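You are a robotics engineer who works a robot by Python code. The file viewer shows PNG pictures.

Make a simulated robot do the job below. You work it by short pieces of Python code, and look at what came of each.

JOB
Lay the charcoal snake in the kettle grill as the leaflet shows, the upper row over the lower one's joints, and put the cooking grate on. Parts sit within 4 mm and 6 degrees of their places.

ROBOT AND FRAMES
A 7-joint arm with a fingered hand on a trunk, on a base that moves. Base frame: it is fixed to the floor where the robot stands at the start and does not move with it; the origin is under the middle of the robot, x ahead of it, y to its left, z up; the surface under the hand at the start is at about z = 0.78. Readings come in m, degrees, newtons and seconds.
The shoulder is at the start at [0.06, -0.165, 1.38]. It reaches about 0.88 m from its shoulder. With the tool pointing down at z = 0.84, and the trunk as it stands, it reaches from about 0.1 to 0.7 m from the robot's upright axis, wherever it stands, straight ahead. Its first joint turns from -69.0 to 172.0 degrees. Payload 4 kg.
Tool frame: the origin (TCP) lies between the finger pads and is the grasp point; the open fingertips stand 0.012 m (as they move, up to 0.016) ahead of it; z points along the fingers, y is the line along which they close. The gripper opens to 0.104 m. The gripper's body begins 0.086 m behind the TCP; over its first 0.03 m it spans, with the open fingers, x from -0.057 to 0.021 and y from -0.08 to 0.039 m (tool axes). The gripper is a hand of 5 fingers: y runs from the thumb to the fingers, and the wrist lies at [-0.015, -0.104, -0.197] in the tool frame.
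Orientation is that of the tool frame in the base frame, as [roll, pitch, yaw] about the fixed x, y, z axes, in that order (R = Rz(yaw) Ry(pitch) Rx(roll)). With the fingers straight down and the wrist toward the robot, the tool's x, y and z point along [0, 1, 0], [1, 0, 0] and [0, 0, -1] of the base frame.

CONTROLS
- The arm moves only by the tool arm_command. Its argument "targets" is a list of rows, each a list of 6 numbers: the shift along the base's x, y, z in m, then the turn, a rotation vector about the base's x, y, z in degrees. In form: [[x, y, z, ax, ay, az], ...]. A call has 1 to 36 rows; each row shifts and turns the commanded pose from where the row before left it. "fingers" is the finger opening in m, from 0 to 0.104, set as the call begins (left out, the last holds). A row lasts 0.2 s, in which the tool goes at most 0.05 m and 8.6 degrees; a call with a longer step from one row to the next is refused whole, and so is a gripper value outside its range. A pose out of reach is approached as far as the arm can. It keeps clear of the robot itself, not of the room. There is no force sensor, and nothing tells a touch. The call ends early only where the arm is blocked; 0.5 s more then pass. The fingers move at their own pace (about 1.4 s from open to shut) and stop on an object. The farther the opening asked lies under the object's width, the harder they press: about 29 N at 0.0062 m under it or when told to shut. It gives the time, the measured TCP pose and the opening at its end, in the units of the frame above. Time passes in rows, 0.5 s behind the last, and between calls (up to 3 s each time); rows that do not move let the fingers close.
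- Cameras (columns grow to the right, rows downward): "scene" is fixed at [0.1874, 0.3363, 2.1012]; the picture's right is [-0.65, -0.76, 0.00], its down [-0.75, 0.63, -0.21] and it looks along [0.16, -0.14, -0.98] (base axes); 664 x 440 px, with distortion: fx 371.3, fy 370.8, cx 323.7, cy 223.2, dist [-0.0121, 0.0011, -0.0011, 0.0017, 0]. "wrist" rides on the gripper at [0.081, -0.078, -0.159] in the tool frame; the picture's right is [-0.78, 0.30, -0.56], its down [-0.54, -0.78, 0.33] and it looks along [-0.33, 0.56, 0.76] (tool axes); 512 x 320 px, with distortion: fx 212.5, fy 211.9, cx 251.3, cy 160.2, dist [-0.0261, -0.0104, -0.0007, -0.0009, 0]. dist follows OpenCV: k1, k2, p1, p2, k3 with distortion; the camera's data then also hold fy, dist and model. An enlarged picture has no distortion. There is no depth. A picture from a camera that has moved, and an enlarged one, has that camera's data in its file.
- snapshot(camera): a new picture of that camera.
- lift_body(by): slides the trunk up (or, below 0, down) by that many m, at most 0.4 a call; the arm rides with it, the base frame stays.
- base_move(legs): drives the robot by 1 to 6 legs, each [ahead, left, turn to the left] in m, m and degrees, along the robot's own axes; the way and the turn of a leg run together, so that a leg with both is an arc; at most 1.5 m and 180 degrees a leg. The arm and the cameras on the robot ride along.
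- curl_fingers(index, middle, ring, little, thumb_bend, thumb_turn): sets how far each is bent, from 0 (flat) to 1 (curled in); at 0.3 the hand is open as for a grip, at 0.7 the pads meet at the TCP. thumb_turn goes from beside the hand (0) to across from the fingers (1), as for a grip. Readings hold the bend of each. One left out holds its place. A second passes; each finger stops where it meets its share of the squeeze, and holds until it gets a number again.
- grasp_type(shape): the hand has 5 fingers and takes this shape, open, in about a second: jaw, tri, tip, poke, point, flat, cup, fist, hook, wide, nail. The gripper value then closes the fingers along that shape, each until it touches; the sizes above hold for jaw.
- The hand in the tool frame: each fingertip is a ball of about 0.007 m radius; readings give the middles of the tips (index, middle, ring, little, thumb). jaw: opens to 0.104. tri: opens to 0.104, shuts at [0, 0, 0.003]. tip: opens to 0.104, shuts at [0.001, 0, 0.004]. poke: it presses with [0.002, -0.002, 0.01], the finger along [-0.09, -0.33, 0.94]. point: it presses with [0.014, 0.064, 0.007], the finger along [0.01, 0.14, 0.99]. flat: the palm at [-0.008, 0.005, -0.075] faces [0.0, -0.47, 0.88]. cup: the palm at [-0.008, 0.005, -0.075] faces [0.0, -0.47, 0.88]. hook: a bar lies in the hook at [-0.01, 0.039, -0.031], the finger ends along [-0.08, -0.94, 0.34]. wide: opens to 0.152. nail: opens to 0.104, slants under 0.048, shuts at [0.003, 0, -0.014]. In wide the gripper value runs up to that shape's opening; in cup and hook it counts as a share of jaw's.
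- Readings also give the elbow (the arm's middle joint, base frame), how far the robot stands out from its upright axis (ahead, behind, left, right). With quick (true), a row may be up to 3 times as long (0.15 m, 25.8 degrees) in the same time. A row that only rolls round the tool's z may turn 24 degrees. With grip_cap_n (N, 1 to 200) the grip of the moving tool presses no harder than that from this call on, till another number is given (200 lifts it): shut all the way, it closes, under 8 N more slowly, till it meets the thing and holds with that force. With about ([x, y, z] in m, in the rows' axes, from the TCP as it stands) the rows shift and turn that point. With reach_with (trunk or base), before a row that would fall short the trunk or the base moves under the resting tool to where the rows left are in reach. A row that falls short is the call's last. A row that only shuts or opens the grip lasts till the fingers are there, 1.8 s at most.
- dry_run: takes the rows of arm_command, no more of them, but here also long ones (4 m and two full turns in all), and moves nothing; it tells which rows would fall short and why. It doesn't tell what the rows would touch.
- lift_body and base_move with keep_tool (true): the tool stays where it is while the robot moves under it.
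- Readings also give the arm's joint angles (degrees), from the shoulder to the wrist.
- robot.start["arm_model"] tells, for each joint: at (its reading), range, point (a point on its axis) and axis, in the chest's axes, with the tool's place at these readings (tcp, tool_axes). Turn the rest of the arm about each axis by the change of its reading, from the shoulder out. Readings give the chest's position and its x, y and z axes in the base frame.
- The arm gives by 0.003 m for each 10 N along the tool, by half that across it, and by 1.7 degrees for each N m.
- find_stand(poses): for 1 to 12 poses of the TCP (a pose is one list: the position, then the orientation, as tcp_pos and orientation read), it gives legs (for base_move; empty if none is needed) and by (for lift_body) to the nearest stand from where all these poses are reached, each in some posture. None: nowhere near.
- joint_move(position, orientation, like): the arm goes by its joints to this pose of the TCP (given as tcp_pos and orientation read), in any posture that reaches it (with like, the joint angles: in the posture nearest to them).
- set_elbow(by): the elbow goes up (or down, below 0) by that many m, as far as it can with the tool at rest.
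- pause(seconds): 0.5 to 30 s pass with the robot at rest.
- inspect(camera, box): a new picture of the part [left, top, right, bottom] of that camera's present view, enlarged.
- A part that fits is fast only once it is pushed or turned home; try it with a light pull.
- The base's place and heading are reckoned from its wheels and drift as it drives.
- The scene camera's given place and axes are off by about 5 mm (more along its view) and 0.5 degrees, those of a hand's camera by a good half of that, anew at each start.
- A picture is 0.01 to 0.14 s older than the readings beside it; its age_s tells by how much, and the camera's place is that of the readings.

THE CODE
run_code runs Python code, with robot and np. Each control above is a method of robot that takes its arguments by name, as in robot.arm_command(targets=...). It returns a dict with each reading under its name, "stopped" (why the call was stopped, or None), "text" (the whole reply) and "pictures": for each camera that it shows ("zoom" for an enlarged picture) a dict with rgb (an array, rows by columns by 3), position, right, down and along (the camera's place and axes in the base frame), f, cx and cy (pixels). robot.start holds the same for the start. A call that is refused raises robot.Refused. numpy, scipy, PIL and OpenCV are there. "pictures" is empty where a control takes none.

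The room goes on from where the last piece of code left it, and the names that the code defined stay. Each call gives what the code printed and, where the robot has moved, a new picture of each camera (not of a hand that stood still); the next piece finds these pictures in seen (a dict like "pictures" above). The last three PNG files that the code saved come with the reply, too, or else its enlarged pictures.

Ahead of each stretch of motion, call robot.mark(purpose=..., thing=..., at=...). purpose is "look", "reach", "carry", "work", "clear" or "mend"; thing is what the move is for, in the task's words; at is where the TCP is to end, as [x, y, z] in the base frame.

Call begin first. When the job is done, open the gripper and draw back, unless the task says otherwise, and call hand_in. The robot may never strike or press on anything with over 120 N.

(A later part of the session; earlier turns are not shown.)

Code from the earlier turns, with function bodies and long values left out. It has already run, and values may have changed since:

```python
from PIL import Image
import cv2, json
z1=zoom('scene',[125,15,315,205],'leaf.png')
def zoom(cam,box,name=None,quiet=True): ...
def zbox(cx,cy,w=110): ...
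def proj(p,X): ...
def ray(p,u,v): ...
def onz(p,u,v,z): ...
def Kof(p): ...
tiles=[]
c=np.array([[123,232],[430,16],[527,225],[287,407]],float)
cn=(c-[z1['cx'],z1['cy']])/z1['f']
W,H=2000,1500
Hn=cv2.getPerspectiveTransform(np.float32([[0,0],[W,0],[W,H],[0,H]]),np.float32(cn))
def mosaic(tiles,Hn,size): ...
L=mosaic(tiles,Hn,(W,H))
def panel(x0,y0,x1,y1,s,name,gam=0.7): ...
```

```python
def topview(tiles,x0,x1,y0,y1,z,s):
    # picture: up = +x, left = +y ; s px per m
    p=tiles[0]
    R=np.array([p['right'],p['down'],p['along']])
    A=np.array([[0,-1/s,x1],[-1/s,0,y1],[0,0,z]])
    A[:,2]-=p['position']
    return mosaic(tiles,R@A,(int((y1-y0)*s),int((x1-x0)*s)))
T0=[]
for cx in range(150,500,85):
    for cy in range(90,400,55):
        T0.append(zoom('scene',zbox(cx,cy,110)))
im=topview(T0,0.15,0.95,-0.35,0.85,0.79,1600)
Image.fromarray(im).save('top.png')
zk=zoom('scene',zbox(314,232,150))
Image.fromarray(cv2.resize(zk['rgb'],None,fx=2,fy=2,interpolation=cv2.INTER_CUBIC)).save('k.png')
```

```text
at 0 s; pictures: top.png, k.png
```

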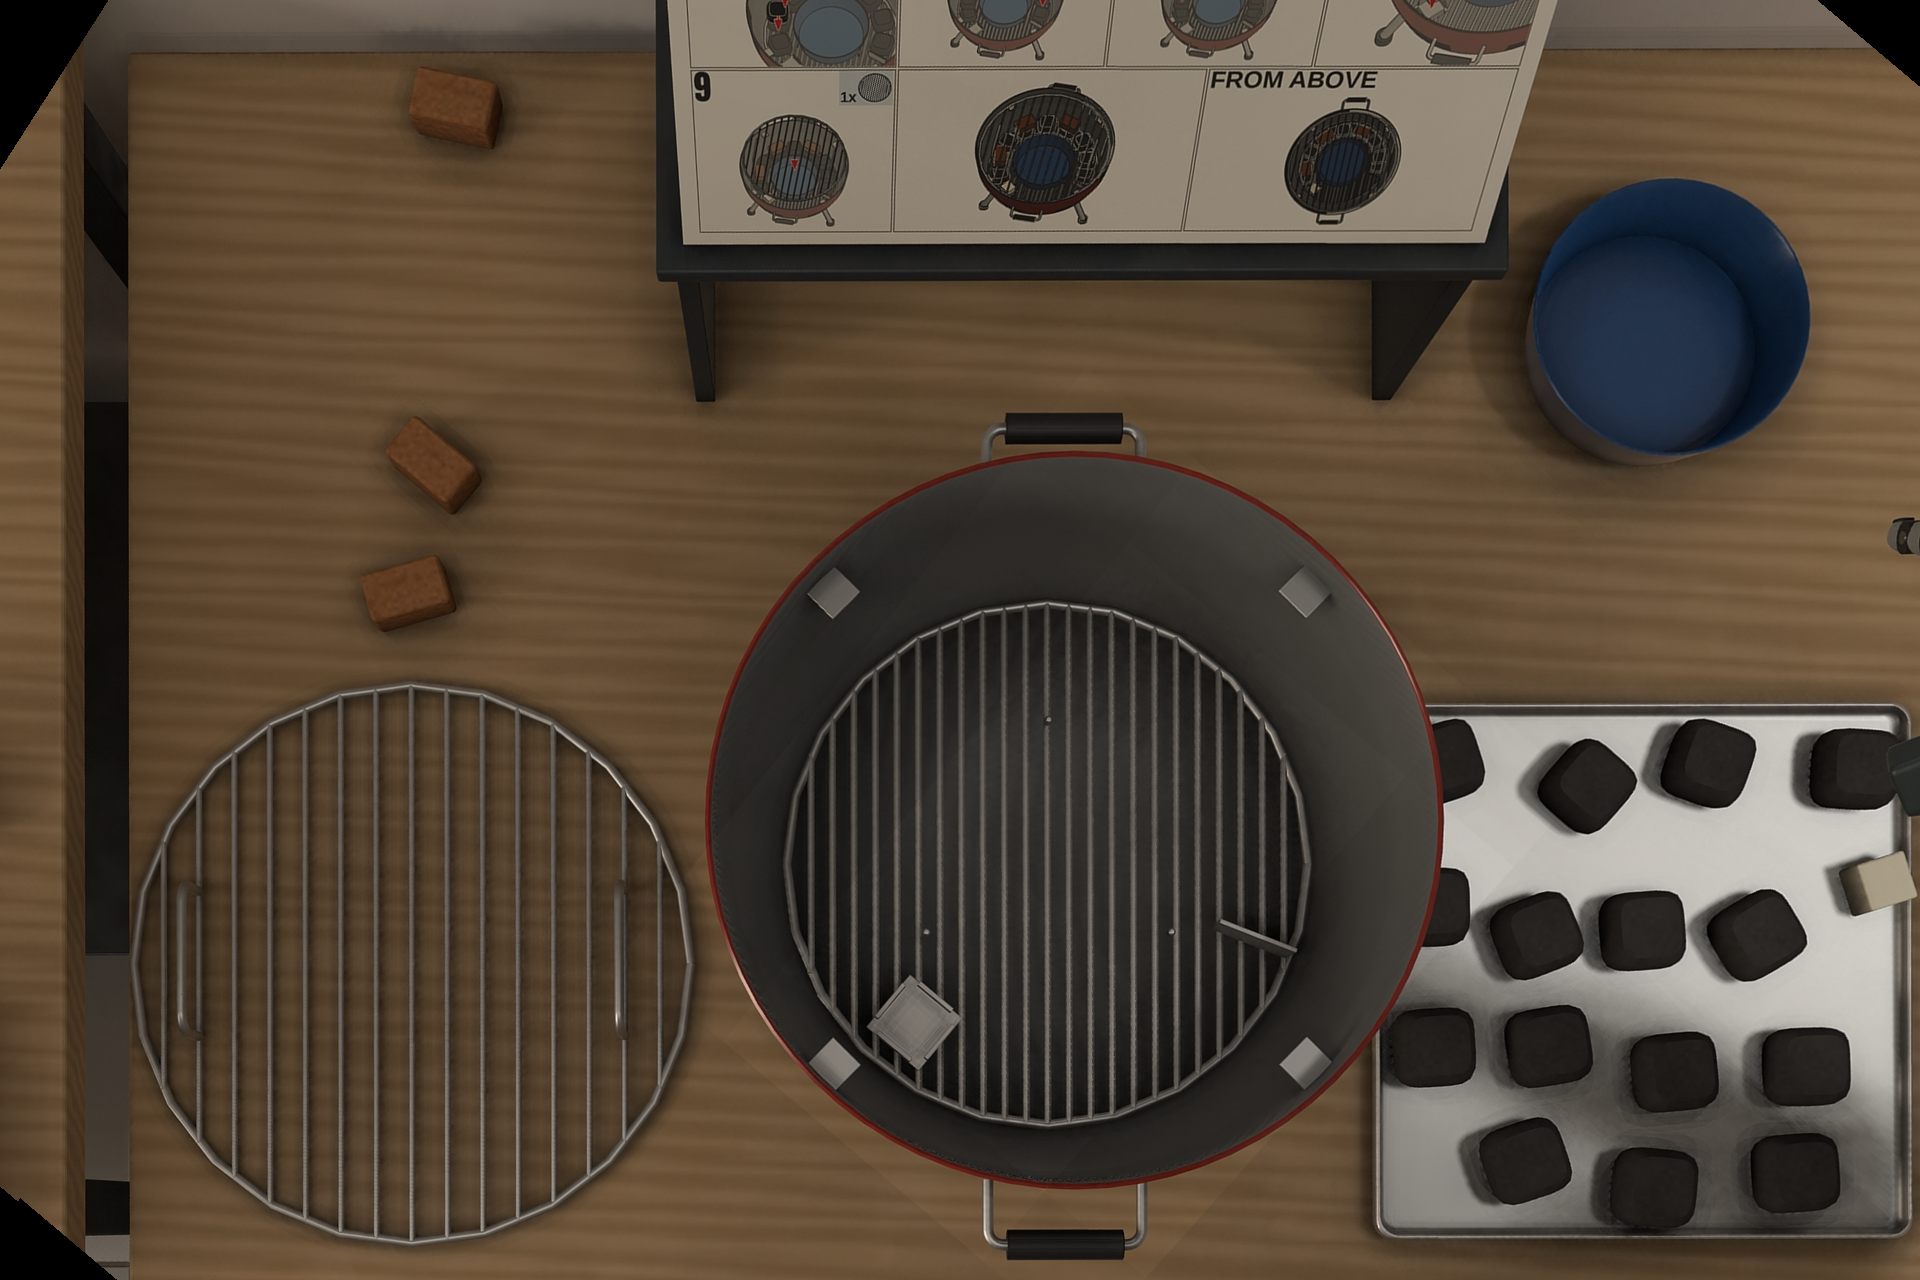

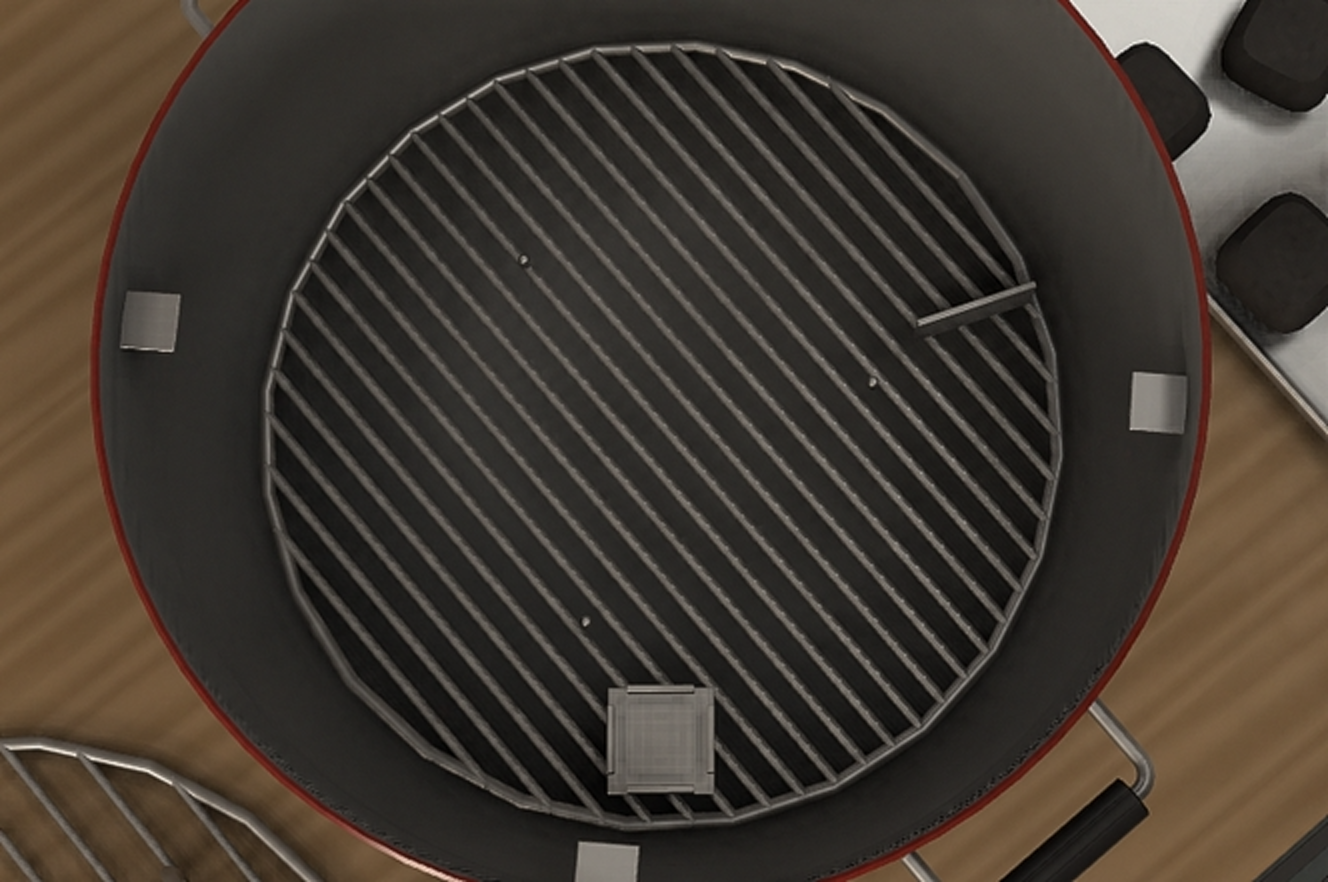

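```python
print({k:v for k,v in robot.start['pictures']['wrist'].items() if k!='rgb'})
def up(p,name,s=2):
    Image.fromarray(cv2.resize(p['rgb'],None,fx=s,fy=s,interpolation=cv2.INTER_CUBIC)).save(name)
w1=zoom('wrist',[0,0,256,200]);up(w1,'w1.png',2.5)
w2=zoom('wrist',[0,160,256,320]);up(w2,'w2.png',2.5)
w3=zoom('wrist',[150,80,290,180]);up(w3,'w3.png',2.5)
for w in (w1,w2,w3): print(w['rgb'].shape,{k:v for k,v in w.items() if k!='rgb'})
```

```text
{'position': array([ 0.3646, -0.0808,  1.2975]), 'right': array([ 0.2972, -0.7767,  0.5555]), 'down': array([-0.7762, -0.5353, -0.3332]), 'along': array([ 0.5562, -0.3321, -0.7618]), 'f': 212.5, 'cx': 251.3, 'cy': 160.2, 'fy': 211.9, 'dist': array([-0.0261, -0.0104, -0.0007, -0.0009,  0.    ]), 'model': 'radial', 'age_s': 0.108}
(320, 512, 3) {'position': array([ 0.3646, -0.0808,  1.2975]), 'right': array([ 0.2972, -0.7767,  0.5555]), 'down': array([-0.7762, -0.5353, -0.3332]), 'along': array([ 0.5562, -0.3321, -0.7618]), 'f': 297.0, 'cx': 455.6, 'cy': 259.6, 'age_s': 0.108}
(320, 512, 3) {'position': array([ 0.3646, -0.0808,  1.2975]), 'right': array([ 0.2972, -0.7767,  0.5555]), 'down': array([-0.7762, -0.5353, -0.3332]), 'along': array([ 0.5562, -0.3321, -0.7618]), 'f': 362.3, 'cx': 501.1, 'cy': 0.3, 'age_s': 0.108}
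(320, 512, 3) {'position': array([ 0.3646, -0.0808,  1.2975]), 'right': array([ 0.2972, -0.7767,  0.5555]), 'down': array([-0.7762, -0.5353, -0.3332]), 'along': array([ 0.5562, -0.3321, -0.7618]), 'f': 671.8, 'cx': 356.0, 'cy': 256.5, 'age_s': 0.108}
at 0 s; pictures: w1.png, w2.png, w3.png
```

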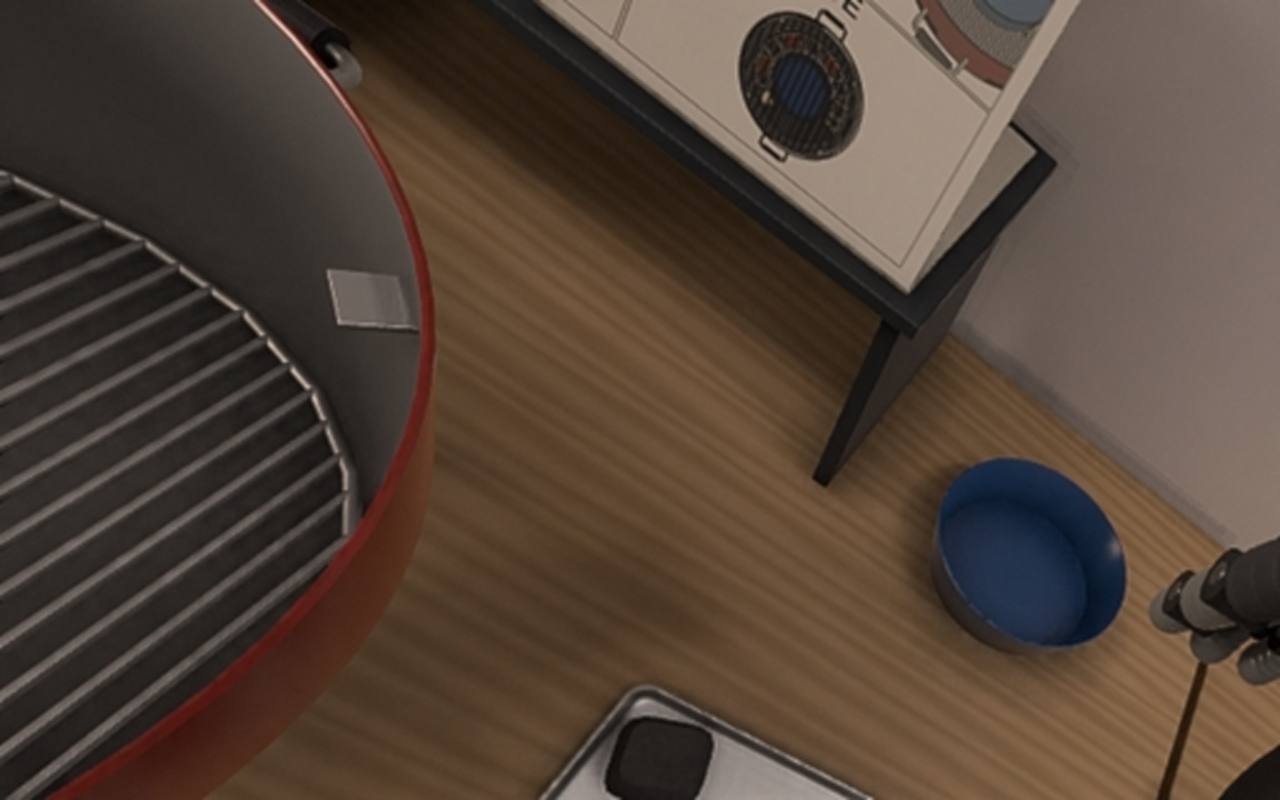

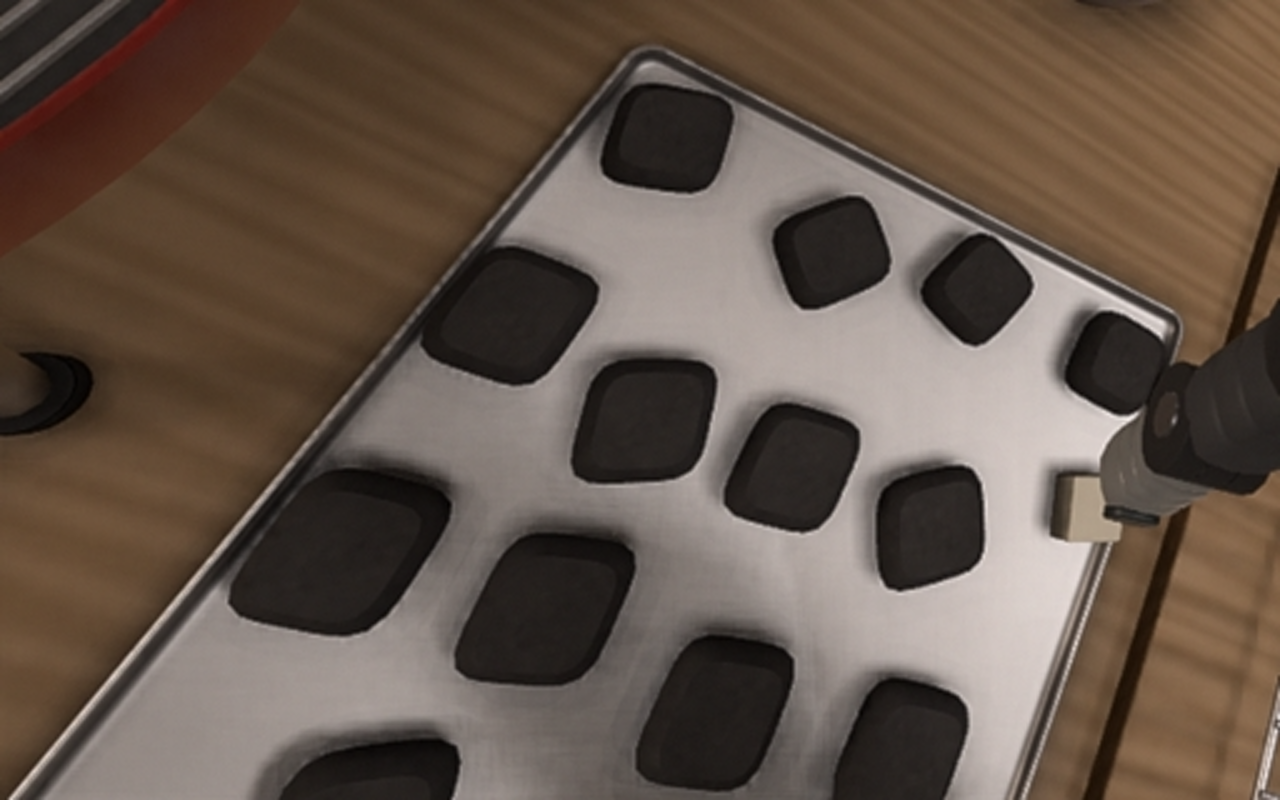

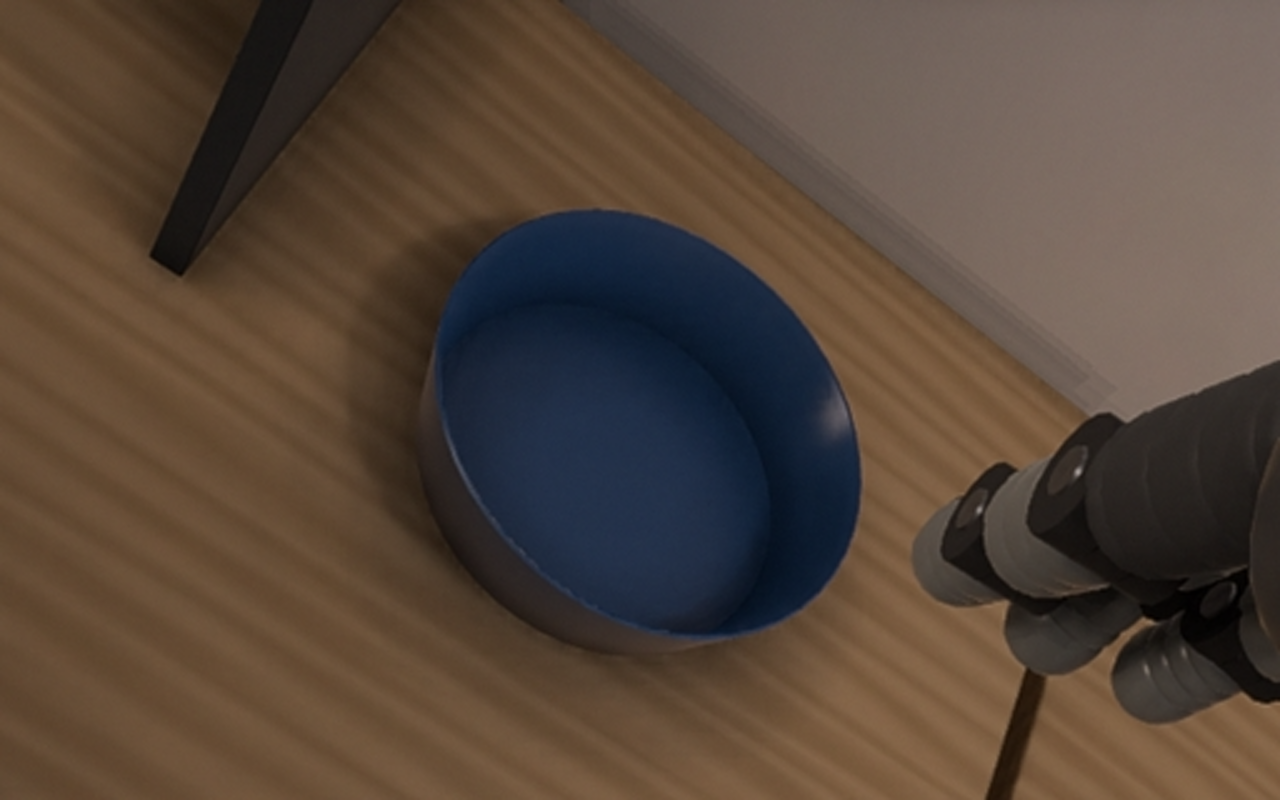

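```python
SC=T0[0]['position'].copy()
def tri(rays):
    A=np.zeros((3,3));b=np.zeros(3)
    for o,d in rays:
        d=d/np.linalg.norm(d);M=np.eye(3)-np.outer(d,d);A+=M;b+=M@o
    X=np.linalg.solve(A,b)
    return X,[np.linalg.norm(np.cross(X-o,d/np.linalg.norm(d))) for o,d in rays]
def tray_(u,v): return SC,np.array([0.95-v/1600,0.85-u/1600,0.79])-SC
def wr(p,u,v,s=2.5): return p['position'],ray(p,(u+.5)/s-.5,(v+.5)/s-.5)
np.set_printoptions(precision=4,suppress=True,linewidth=160)
for n,a,b in [('tab1',(1279,592),(w1,328,270)),('tab2',(1306,617),(w1,337,322)),('foot1',(1373,399),(w3,150,257)),('foot2',(1390,399),(w3,181,275)),
   ('leafcorner',(1484,241),(w1,907,290)),('standcorner',(1507,270),(w1,912,328)),('tray corner',(1905,709),(w2,1180,320)),('cube',(1851,868),(w2,1071,478)),('cube2',(1864,913),(w2,1070,541)),
   ('b',(1590,783),(w2,838,258)),('b',(1645,928),(w2,795,474)),('b',(1552,1044),(w2,548,620))]:
    X,e=tri([tray_(*a),wr(*b)]);print(n,X,np.round(e,4))
```

```text
tab1 [0.51   0.1013 1.0215] [0.0007 0.0007]
tab2 [0.4965 0.0876 1.0223] [0.0011 0.0011]
foot1 [ 0.7008 -0.0083  0.7831] [0.0027 0.0027]
foot2 [ 0.7008 -0.019   0.7838] [0.0024 0.0024]
leafcorner [ 0.706  -0.0136  0.9853] [0.0028 0.0028]
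standcorner [ 0.6927 -0.0271  0.979 ] [0.0038 0.0038]
tray corner [ 0.4804 -0.2851  0.8912] [0.0032 0.0032]
cube [ 0.4041 -0.2927  0.8154] [0.0019 0.0019]
cube2 [ 0.3806 -0.3185  0.782 ] [0.0005 0.0005]
b [ 0.4544 -0.1365  0.8101] [0.002 0.002]
b [ 0.3653 -0.1659  0.8218] [0.0004 0.0004]
b [ 0.2951 -0.112   0.8139] [0.0005 0.0005]
at 0 s; pictures: none, as the robot has not moved
```

```python
import time
h1=zoom('scene',zbox(435,112,120));up(h1,'h1.png',2)
h2=zoom('wrist',[200,90,400,300]);up(h2,'h2.png',2.5)
im=topview(T0,0.17,0.53,-0.37,0.02,0.805,3500)
Image.fromarray((255*np.clip(im/200.,0,1)**0.55).astype(np.uint8)).save('traytop.png')
S0=robot.start['pictures']['scene']
for uv in [(240,405),(490,190),(340,318)]: print(onz(S0,*uv,0.78))
```

```text
[0.118  0.7553 0.78  ]
[ 0.1062 -0.4036  0.78  ]
[0.1162 0.3229 0.78  ]
at 0 s; pictures: h1.png, h2.png, traytop.png
```

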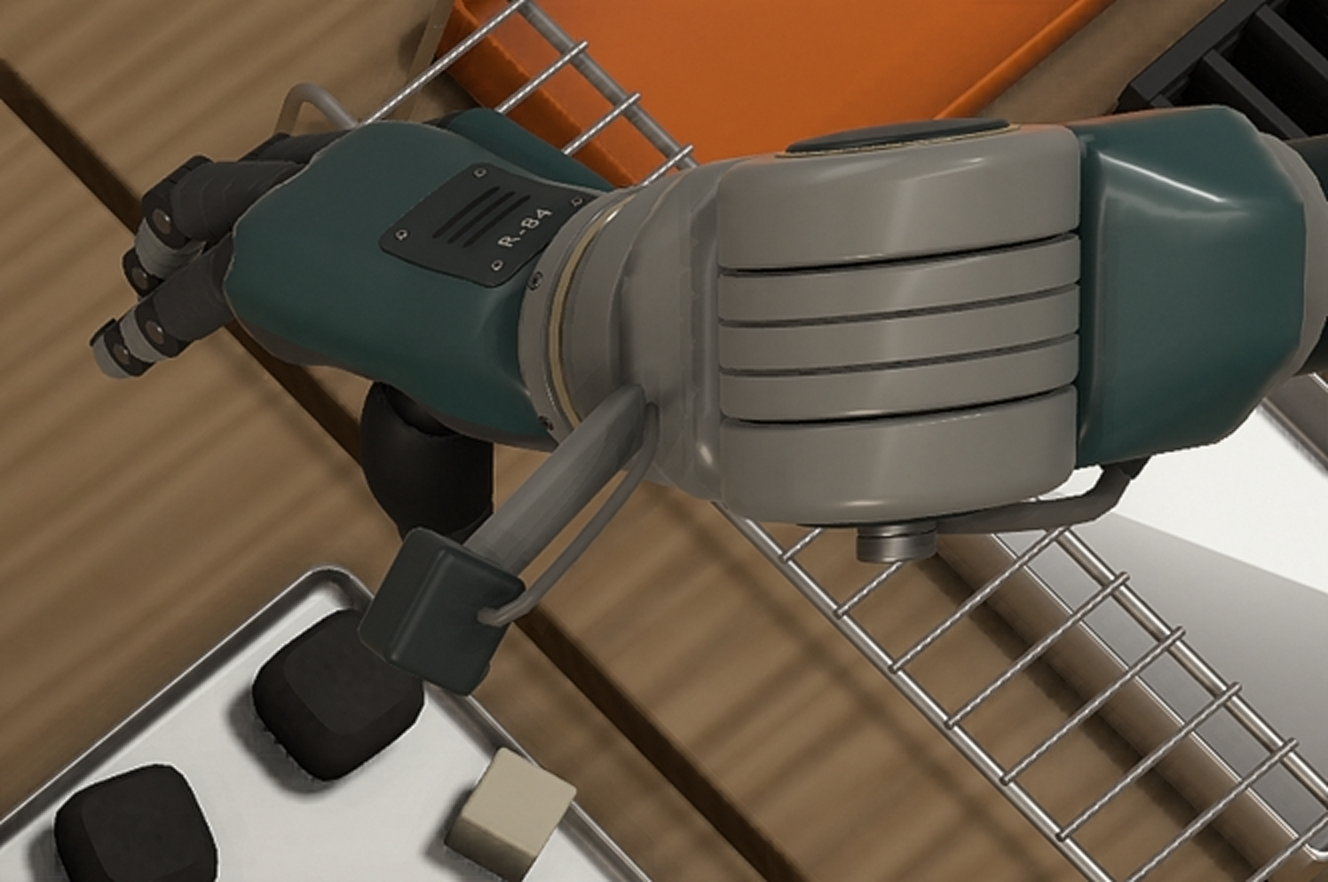

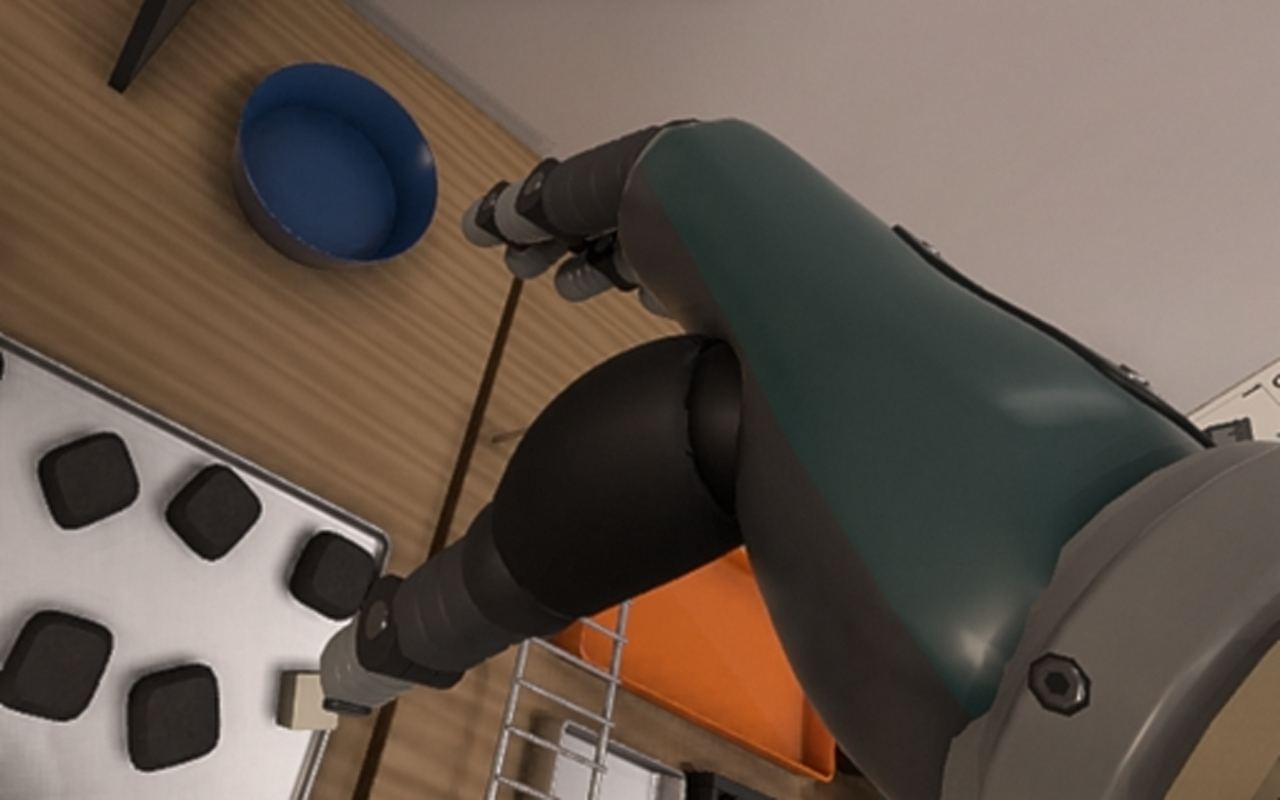

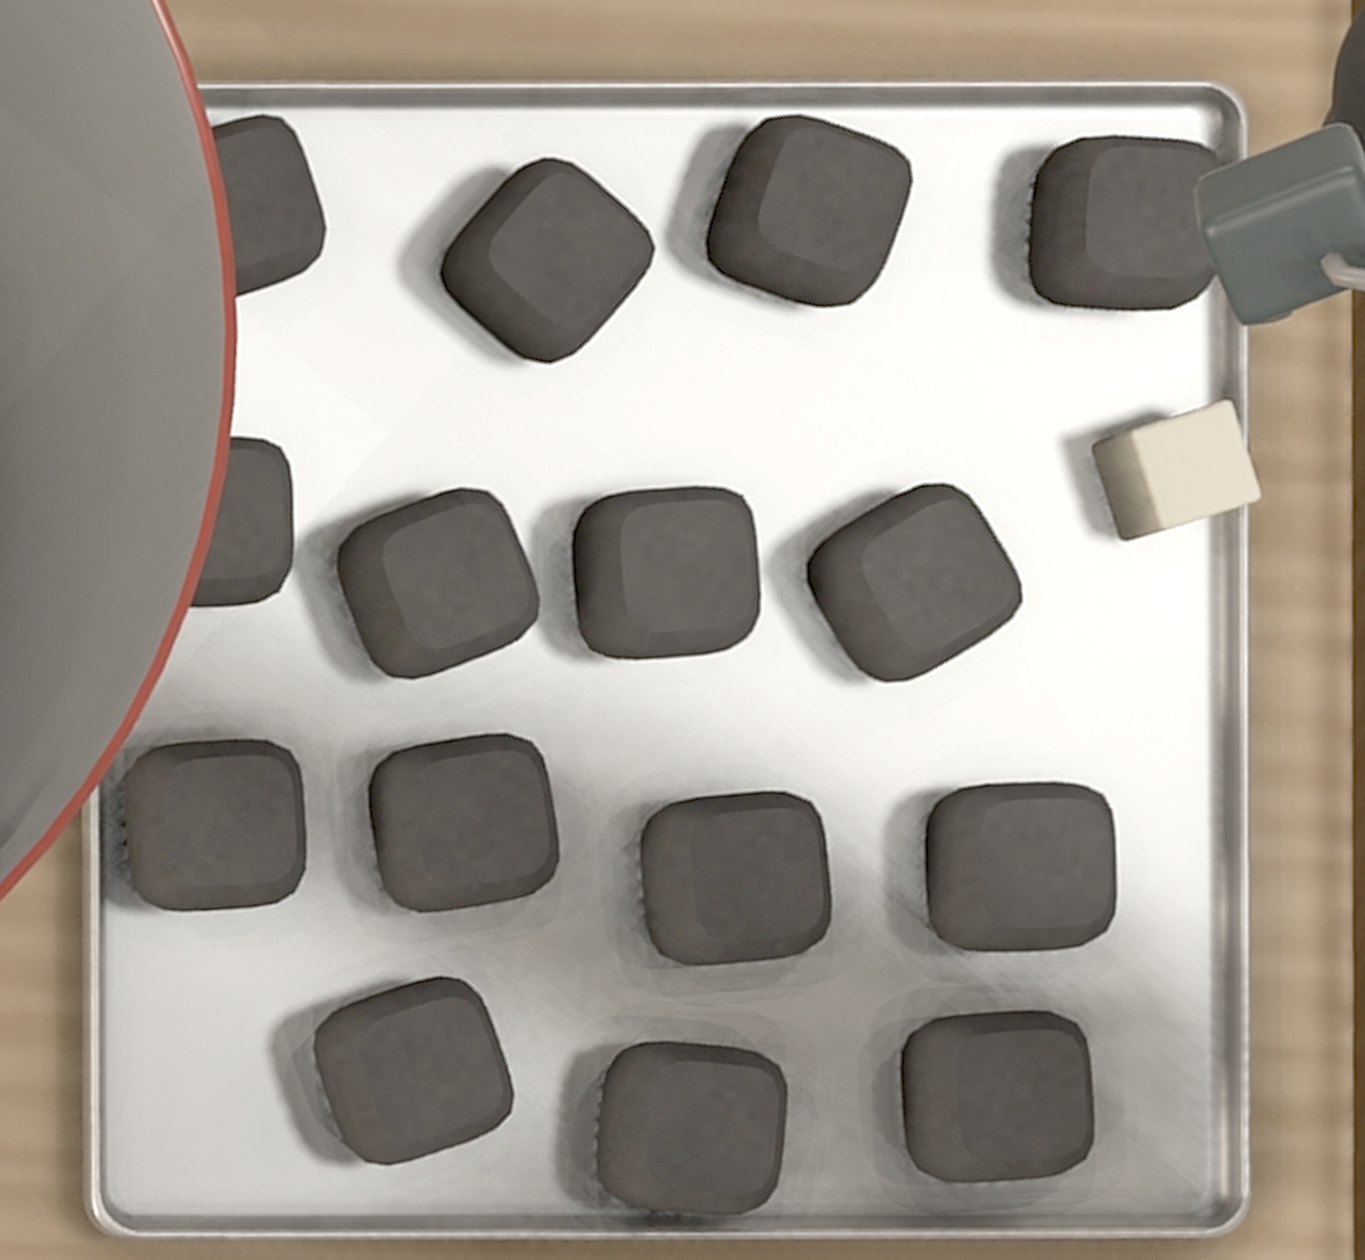

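```python
from scipy.optimize import least_squares
from scipy.spatial import ConvexHull
from scipy.spatial.transform import Rotation as Rot
from scipy import ndimage as ndi
def vcam(tiles,x0,x1,y0,y1,z,s):
    im=topview(tiles,x0,x1,y0,y1,z,s);P=tiles[0]['position']
    return dict(rgb=im,position=P.copy(),right=np.array([0,-1.,0]),down=np.array([-1.,0,0]),along=np.array([0,0,-1.]),f=s*(P[2]-z),cx=(y1-P[1])*s,cy=(x1-P[0])*s)
VT=vcam(T0,0.17,0.53,-0.37,0.02,0.805,3500)
g=VT['rgb'].astype(float).mean(2)
m=ndi.binary_opening(g<58,iterations=4)
lab,n=ndi.label(m)
BC=[]
for i in range(1,n+1):
    a=(lab==i).sum()
    if 20000<a<34000:
        cs,_=cv2.findContours((lab==i).astype(np.uint8),cv2.RETR_EXTERNAL,cv2.CHAIN_APPROX_NONE)
        c=cs[0][:,0,:].astype(float);BC.append(c);print(a,c.mean(0))
zz=zoom('scene',zbox(395,170,60));Image.fromarray(cv2.resize((255*np.clip(zz['rgb']/90.,0,1)**0.7).astype(np.uint8),None,fx=2,fy=2,interpolation=cv2.INTER_CUBIC)).save('b1.png');print(zz['f'])
zz=zoom('wrist',[130,200,210,250]);Image.fromarray(cv2.resize((255*np.clip(zz['rgb']/90.,0,1)**0.7).astype(np.uint8),None,fx=2,fy=2,interpolation=cv2.INTER_CUBIC)).save('b2.png');print(zz['f'])
panel(1340,150,1490,250,8,'b3.png',0.5)
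```

```text
30878 [805.4182 210.7659]
29447 [543.2351 259.8998]
30142 [910.0586 580.1687]
29744 [661.0328 572.9279]
31241 [429.1079 581.9477]
31128 [455.1284 821.764 ]
32085 [1006.5861  872.8813]
33226 [723.4754 881.3185]
32468 [ 390.9247 1075.1226]
4080.0
1319.0
at 0 s; pictures: b1.png, b2.png, b3.png
```

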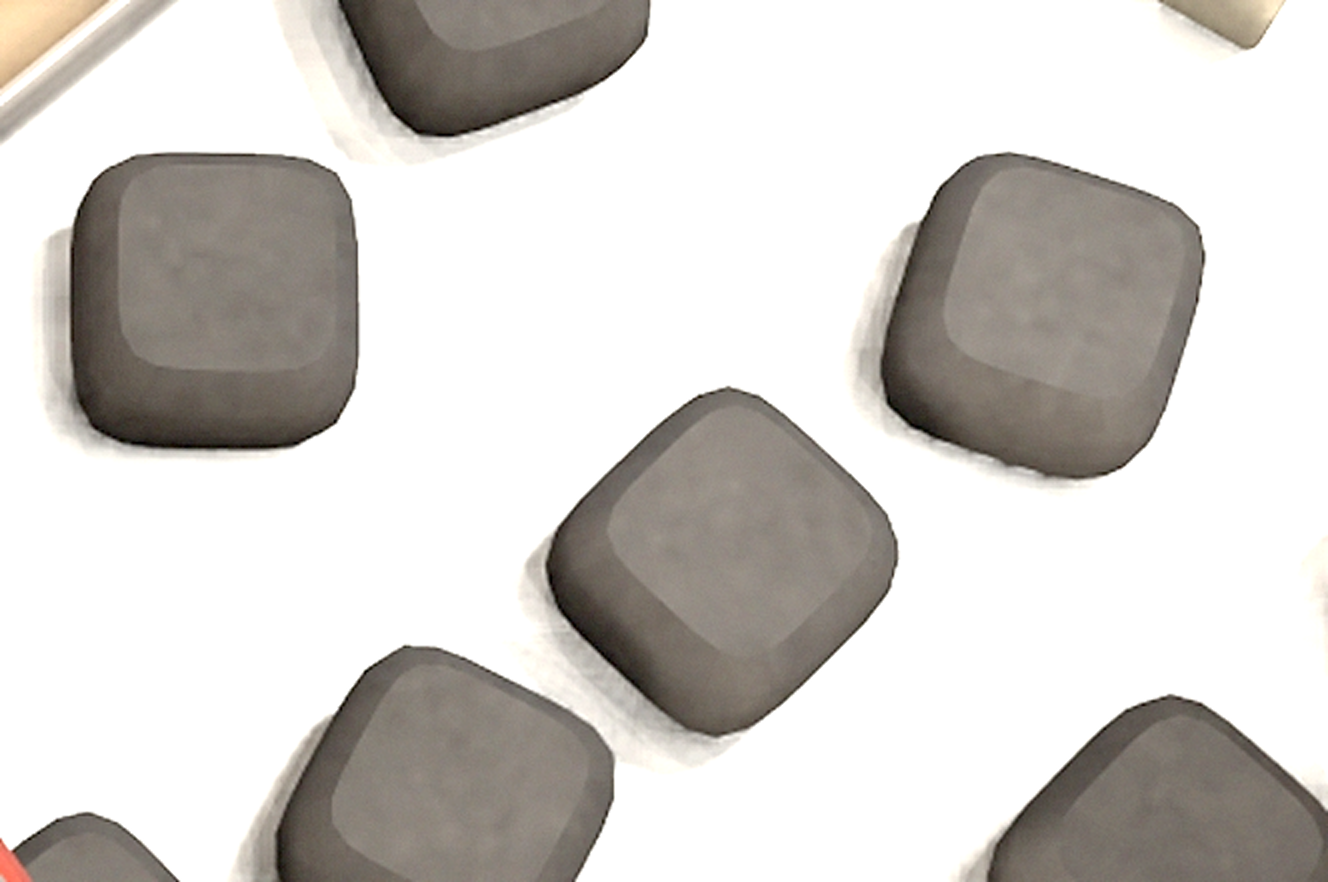

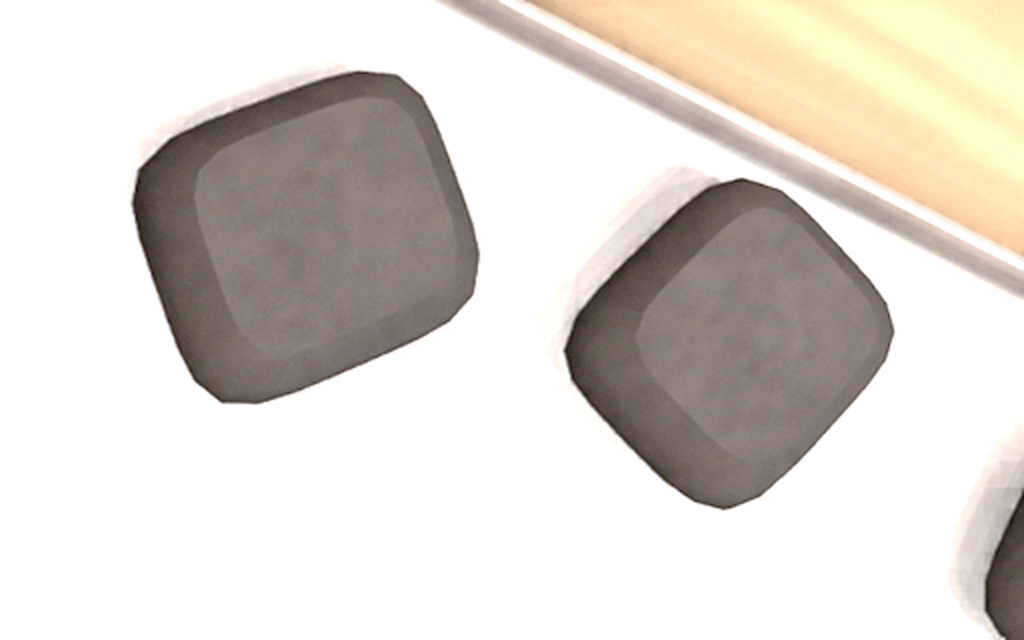

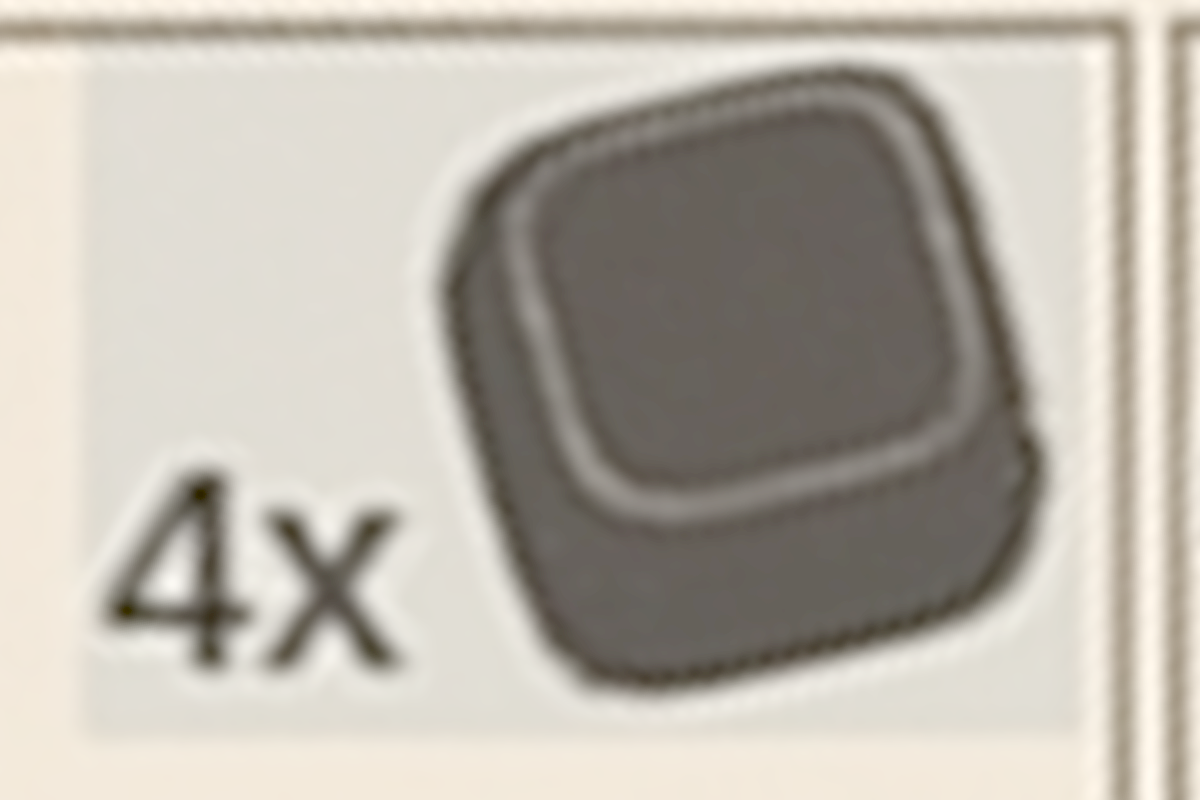

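```python
def sring(a,n,N=96):
    t=np.linspace(0,2*np.pi,N,endpoint=False);c,s=np.cos(t),np.sin(t)
    r=a/(np.abs(c)**n+np.abs(s)**n)**(1/n)
    return np.c_[r*c,r*s]
def briq_pts(sh):
    w,a0,h,h1,n=sh
    rings=[(a0/2,-h/2),(w/2,-h1/2),(w/2,h1/2),(a0/2,h/2)]
    return [np.c_[sring(a,n),np.full(96,z)] for a,z in rings]
def polydist(poly,pts):
    # signed distance to a convex polygon (max over the edges)
    hull=ConvexHull(poly);return (pts@hull.equations[:,:2].T+hull.equations[:,2]).max(1)
def sample_poly(poly,N):
    hull=ConvexHull(poly);P=poly[hull.vertices];P=np.r_[P,P[:1]]
    d=np.r_[0,np.cumsum(np.linalg.norm(np.diff(P,axis=0),axis=1))]
    t=np.linspace(0,d[-1],N,endpoint=False)
    f=lambda t:np.c_[np.interp(t%d[-1],d,P[:,0]),np.interp(t%d[-1],d,P[:,1])]
    Q=f(t);T=f(t+d[-1]/200)-f(t-d[-1]/200);T/=np.linalg.norm(T,axis=1)[:,None]
    return Q,np.c_[T[:,1],-T[:,0]]
def gray(p,sig=0.8):
    k='_g%.1f'%sig
    if k not in p: p[k]=ndi.gaussian_filter(p['rgb'].astype(float).mean(2),sig)
    return p[k]
def edges(g,Q,N,rng,sign,thr,tan=2):
    s=np.arange(-rng,rng+.01,0.25);T=np.c_[-N[:,1],N[:,0]]
    prof=0
    for k in range(-tan,tan+1):
        P=Q[:,None,:]+N[:,None,:]*s[None,:,None]+k*T[:,None,:]
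        prof=prof+ndi.map_coordinates(g,[P[...,1],P[...,0]],order=1,mode='nearest')
    prof/=(2*tan+1)
    d=ndi.gaussian_filter1d(prof,2,axis=1,order=1)*4
    d=d*sign if sign else np.abs(d)
    i=d.argmax(1);v=d.max(1)
    ok=(v>thr)&(i>1)&(i<len(s)-2)&(Q[:,0]>rng)&(Q[:,1]>rng)&(Q[:,0]<g.shape[1]-rng-1)&(Q[:,1]<g.shape[0]-rng-1)
    return (Q+N*s[i][:,None]),ok,v
def Rz(a): return Rot.from_euler('z',a,degrees=True).as_matrix()
def briq_polys(p,pos,R,sh):
    r=[proj(p,x@R.T+pos) for x in briq_pts(sh)]
    return np.vstack(r),r[3]
SH=np.array([0.047,0.036,0.03,0.014,5.])
# start poses on the tray from the top view (top-face centres)
tops=[(252,195),(565,250),(828,205),(1152,207),(220,515),(457,572),(686,565),(935,568),(228,822),(478,817),(755,873),(1045,862),(425,1066),(712,1122),(1022,1093)]
ya=[15,42,-17,0,2,18,2,27,2,8,5,1,17,-5,2]
BP=np.array([[*onz(VT,*t,0.812)[:2],y] for t,y in zip(tops,ya)])
def boxfor(p,X,m):
    uv=proj(p,X)[0];return uv
W0=robot.start['pictures']['wrist']
def zoom_at(cam,base,X,w):
    u,v=proj(base,X)[0];Wd,Hd=(664,440) if cam=='scene' else (512,320)
    h=w*Hd/Wd;u=np.clip(u,w/2,Wd-w/2);v=np.clip(v,h/2,Hd-h/2)
    return zoom(cam,[int(round(u-w/2)),int(round(v-h/2)),int(round(u+w/2)),int(round(v+h/2))])
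WB={i:zoom_at('wrist',W0,np.r_[BP[i,:2],0.8],90) for i in range(12)}
def fitshape(views,x0,sh0,zc):
    sh=sh0.copy();xs=[x.copy() for x in x0]
    for it,rng in enumerate((14,7,4,3)):
        E=[]
        for p,x in zip(views,xs):
            sil,top=briq_polys(p,np.r_[x[:2],zc],Rz(x[2]),sh)
            Q,N=sample_poly(sil,120);e1,ok1,_=edges(gray(p),Q,N,rng,1,6)
            Q,N=sample_poly(top,80);e2,ok2,_=edges(gray(p),Q,N,min(rng,5),-1,0.9)
            E.append((e1[ok1],e2[ok2] if it else e2[:0]))
        def res(v):
            r=[]
            for k,(p,(e1,e2)) in enumerate(zip(views,E)):
                x=v[5+3*k:8+3*k];sil,top=briq_polys(p,np.r_[x[:2],zc],Rz(x[2]),v[:5] if it else sh)
                r+=[polydist(sil,e1),polydist(top,e2)]
            return np.concatenate(r)
        s=least_squares(res,np.r_[sh,np.concatenate(xs)],loss='soft_l1',f_scale=0.5,x_scale=np.r_[[1e-3]*4,1,[1e-3,1e-3,1]*len(xs)],max_nfev=15)
        if it: sh=s.x[:5]
        xs=list(s.x[5:].reshape(-1,3));print(it,sh,np.median(np.abs(s.fun)))
    return sh,xs
ids=[1,2,5,6,7]
sh,xs=fitshape([VT]*5+[WB[i] for i in ids],[BP[i] for i in ids]*2,SH,0.797)
print(np.array(xs))
```

```text
0 [0.047 0.036 0.03  0.014 5.   ] 0.9006854042005443
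1 [0.0476 0.0365 0.0308 0.0139 4.1253] 0.5620018587390518
2 [0.0476 0.0365 0.0307 0.0139 4.1254] 0.5074050457889072
3 [0.0476 0.0365 0.0305 0.0139 4.1262] 0.4941447207548535
[[  0.4573  -0.1389  49.7413]
 [  0.4715  -0.2142 -19.2464]
 [  0.3645  -0.1075  21.0614]
 [  0.3674  -0.1732   3.3418]
 [  0.3648  -0.2445  31.7067]
 [  0.4563  -0.1348  48.8552]
 [  0.4708  -0.2092 -18.6024]
 [  0.3643  -0.1039  21.2075]
 [  0.3675  -0.169    4.5867]
 [  0.3652  -0.2397  31.603 ]]
at 0 s; pictures: 067_zoom.png, 068_zoom.png, 069_zoom.png
```

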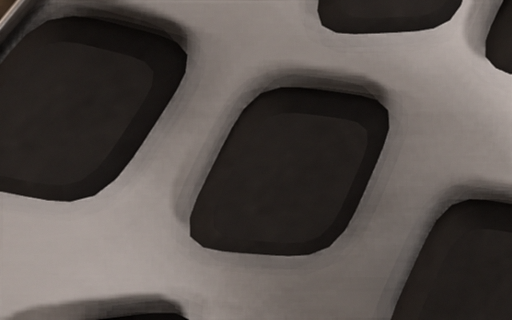

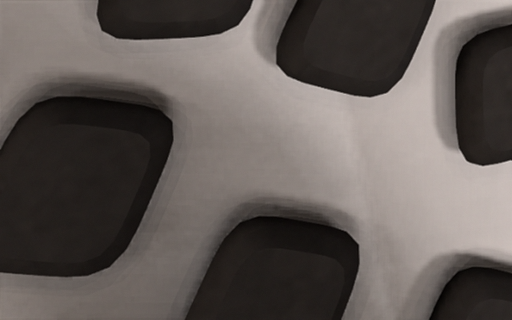

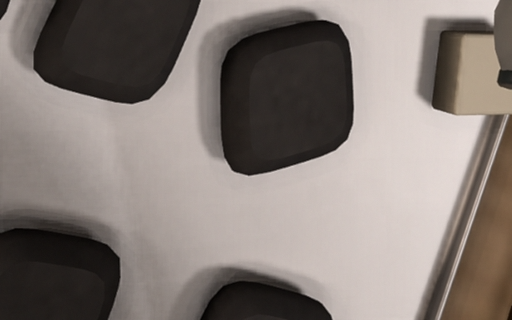

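```python
def sring(a,n,N=16):
    t=np.linspace(0,2*np.pi,N,endpoint=False);c,s=np.cos(t),np.sin(t)
    return a*np.c_[np.sign(c)*np.abs(c)**(2/n),np.sign(s)*np.abs(s)**(2/n)]
NR=16
def briq_pts(sh):
    w,a0,h,h1,n=sh
    rings=[(a0/2,-h/2),(w/2,-h1/2),(w/2,h1/2),(a0/2,h/2)]
    return [np.c_[sring(a,n,NR),np.full(NR,z)] for a,z in rings]
for NR in (16,20,24):
    print(NR);sh_,xs_=fitshape([VT]*5+[WB[i] for i in ids],xs,sh,0.797)
VK=vcam(T0,0.17,0.63,-0.04,0.43,0.915,3500)
Image.fromarray((255*np.clip(VK['rgb']/170.,0,1)**0.7).astype(np.uint8)).save('ktop.png')
```

```text
16
0 [0.0476 0.0365 0.0305 0.0139 4.1262] 0.8576649938420928
1 [0.0481 0.037  0.0308 0.0139 4.0487] 0.576430941777204
2 [0.0481 0.037  0.0308 0.0139 4.0388] 0.5371660554538096
3 [0.0481 0.0369 0.0305 0.0139 4.0597] 0.5490576598556345
20
0 [0.0476 0.0365 0.0305 0.0139 4.1262] 0.7610196108925322
1 [0.0479 0.0368 0.0309 0.0139 4.0827] 0.5765774029172803
2 [0.0479 0.0368 0.0308 0.014  4.088 ] 0.540685049250186
3 [0.0479 0.0368 0.0305 0.0139 4.0855] 0.544991569301601
24
0 [0.0476 0.0365 0.0305 0.0139 4.1262] 0.7144475106751287
1 [0.0478 0.0367 0.0308 0.0139 4.0757] 0.5678228189510719
2 [0.0478 0.0367 0.0307 0.0139 4.072 ] 0.5236988528238555
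3 [0.0478 0.0367 0.0305 0.0139 4.0763] 0.5120114213928559
at 0 s; pictures: ktop.png
```

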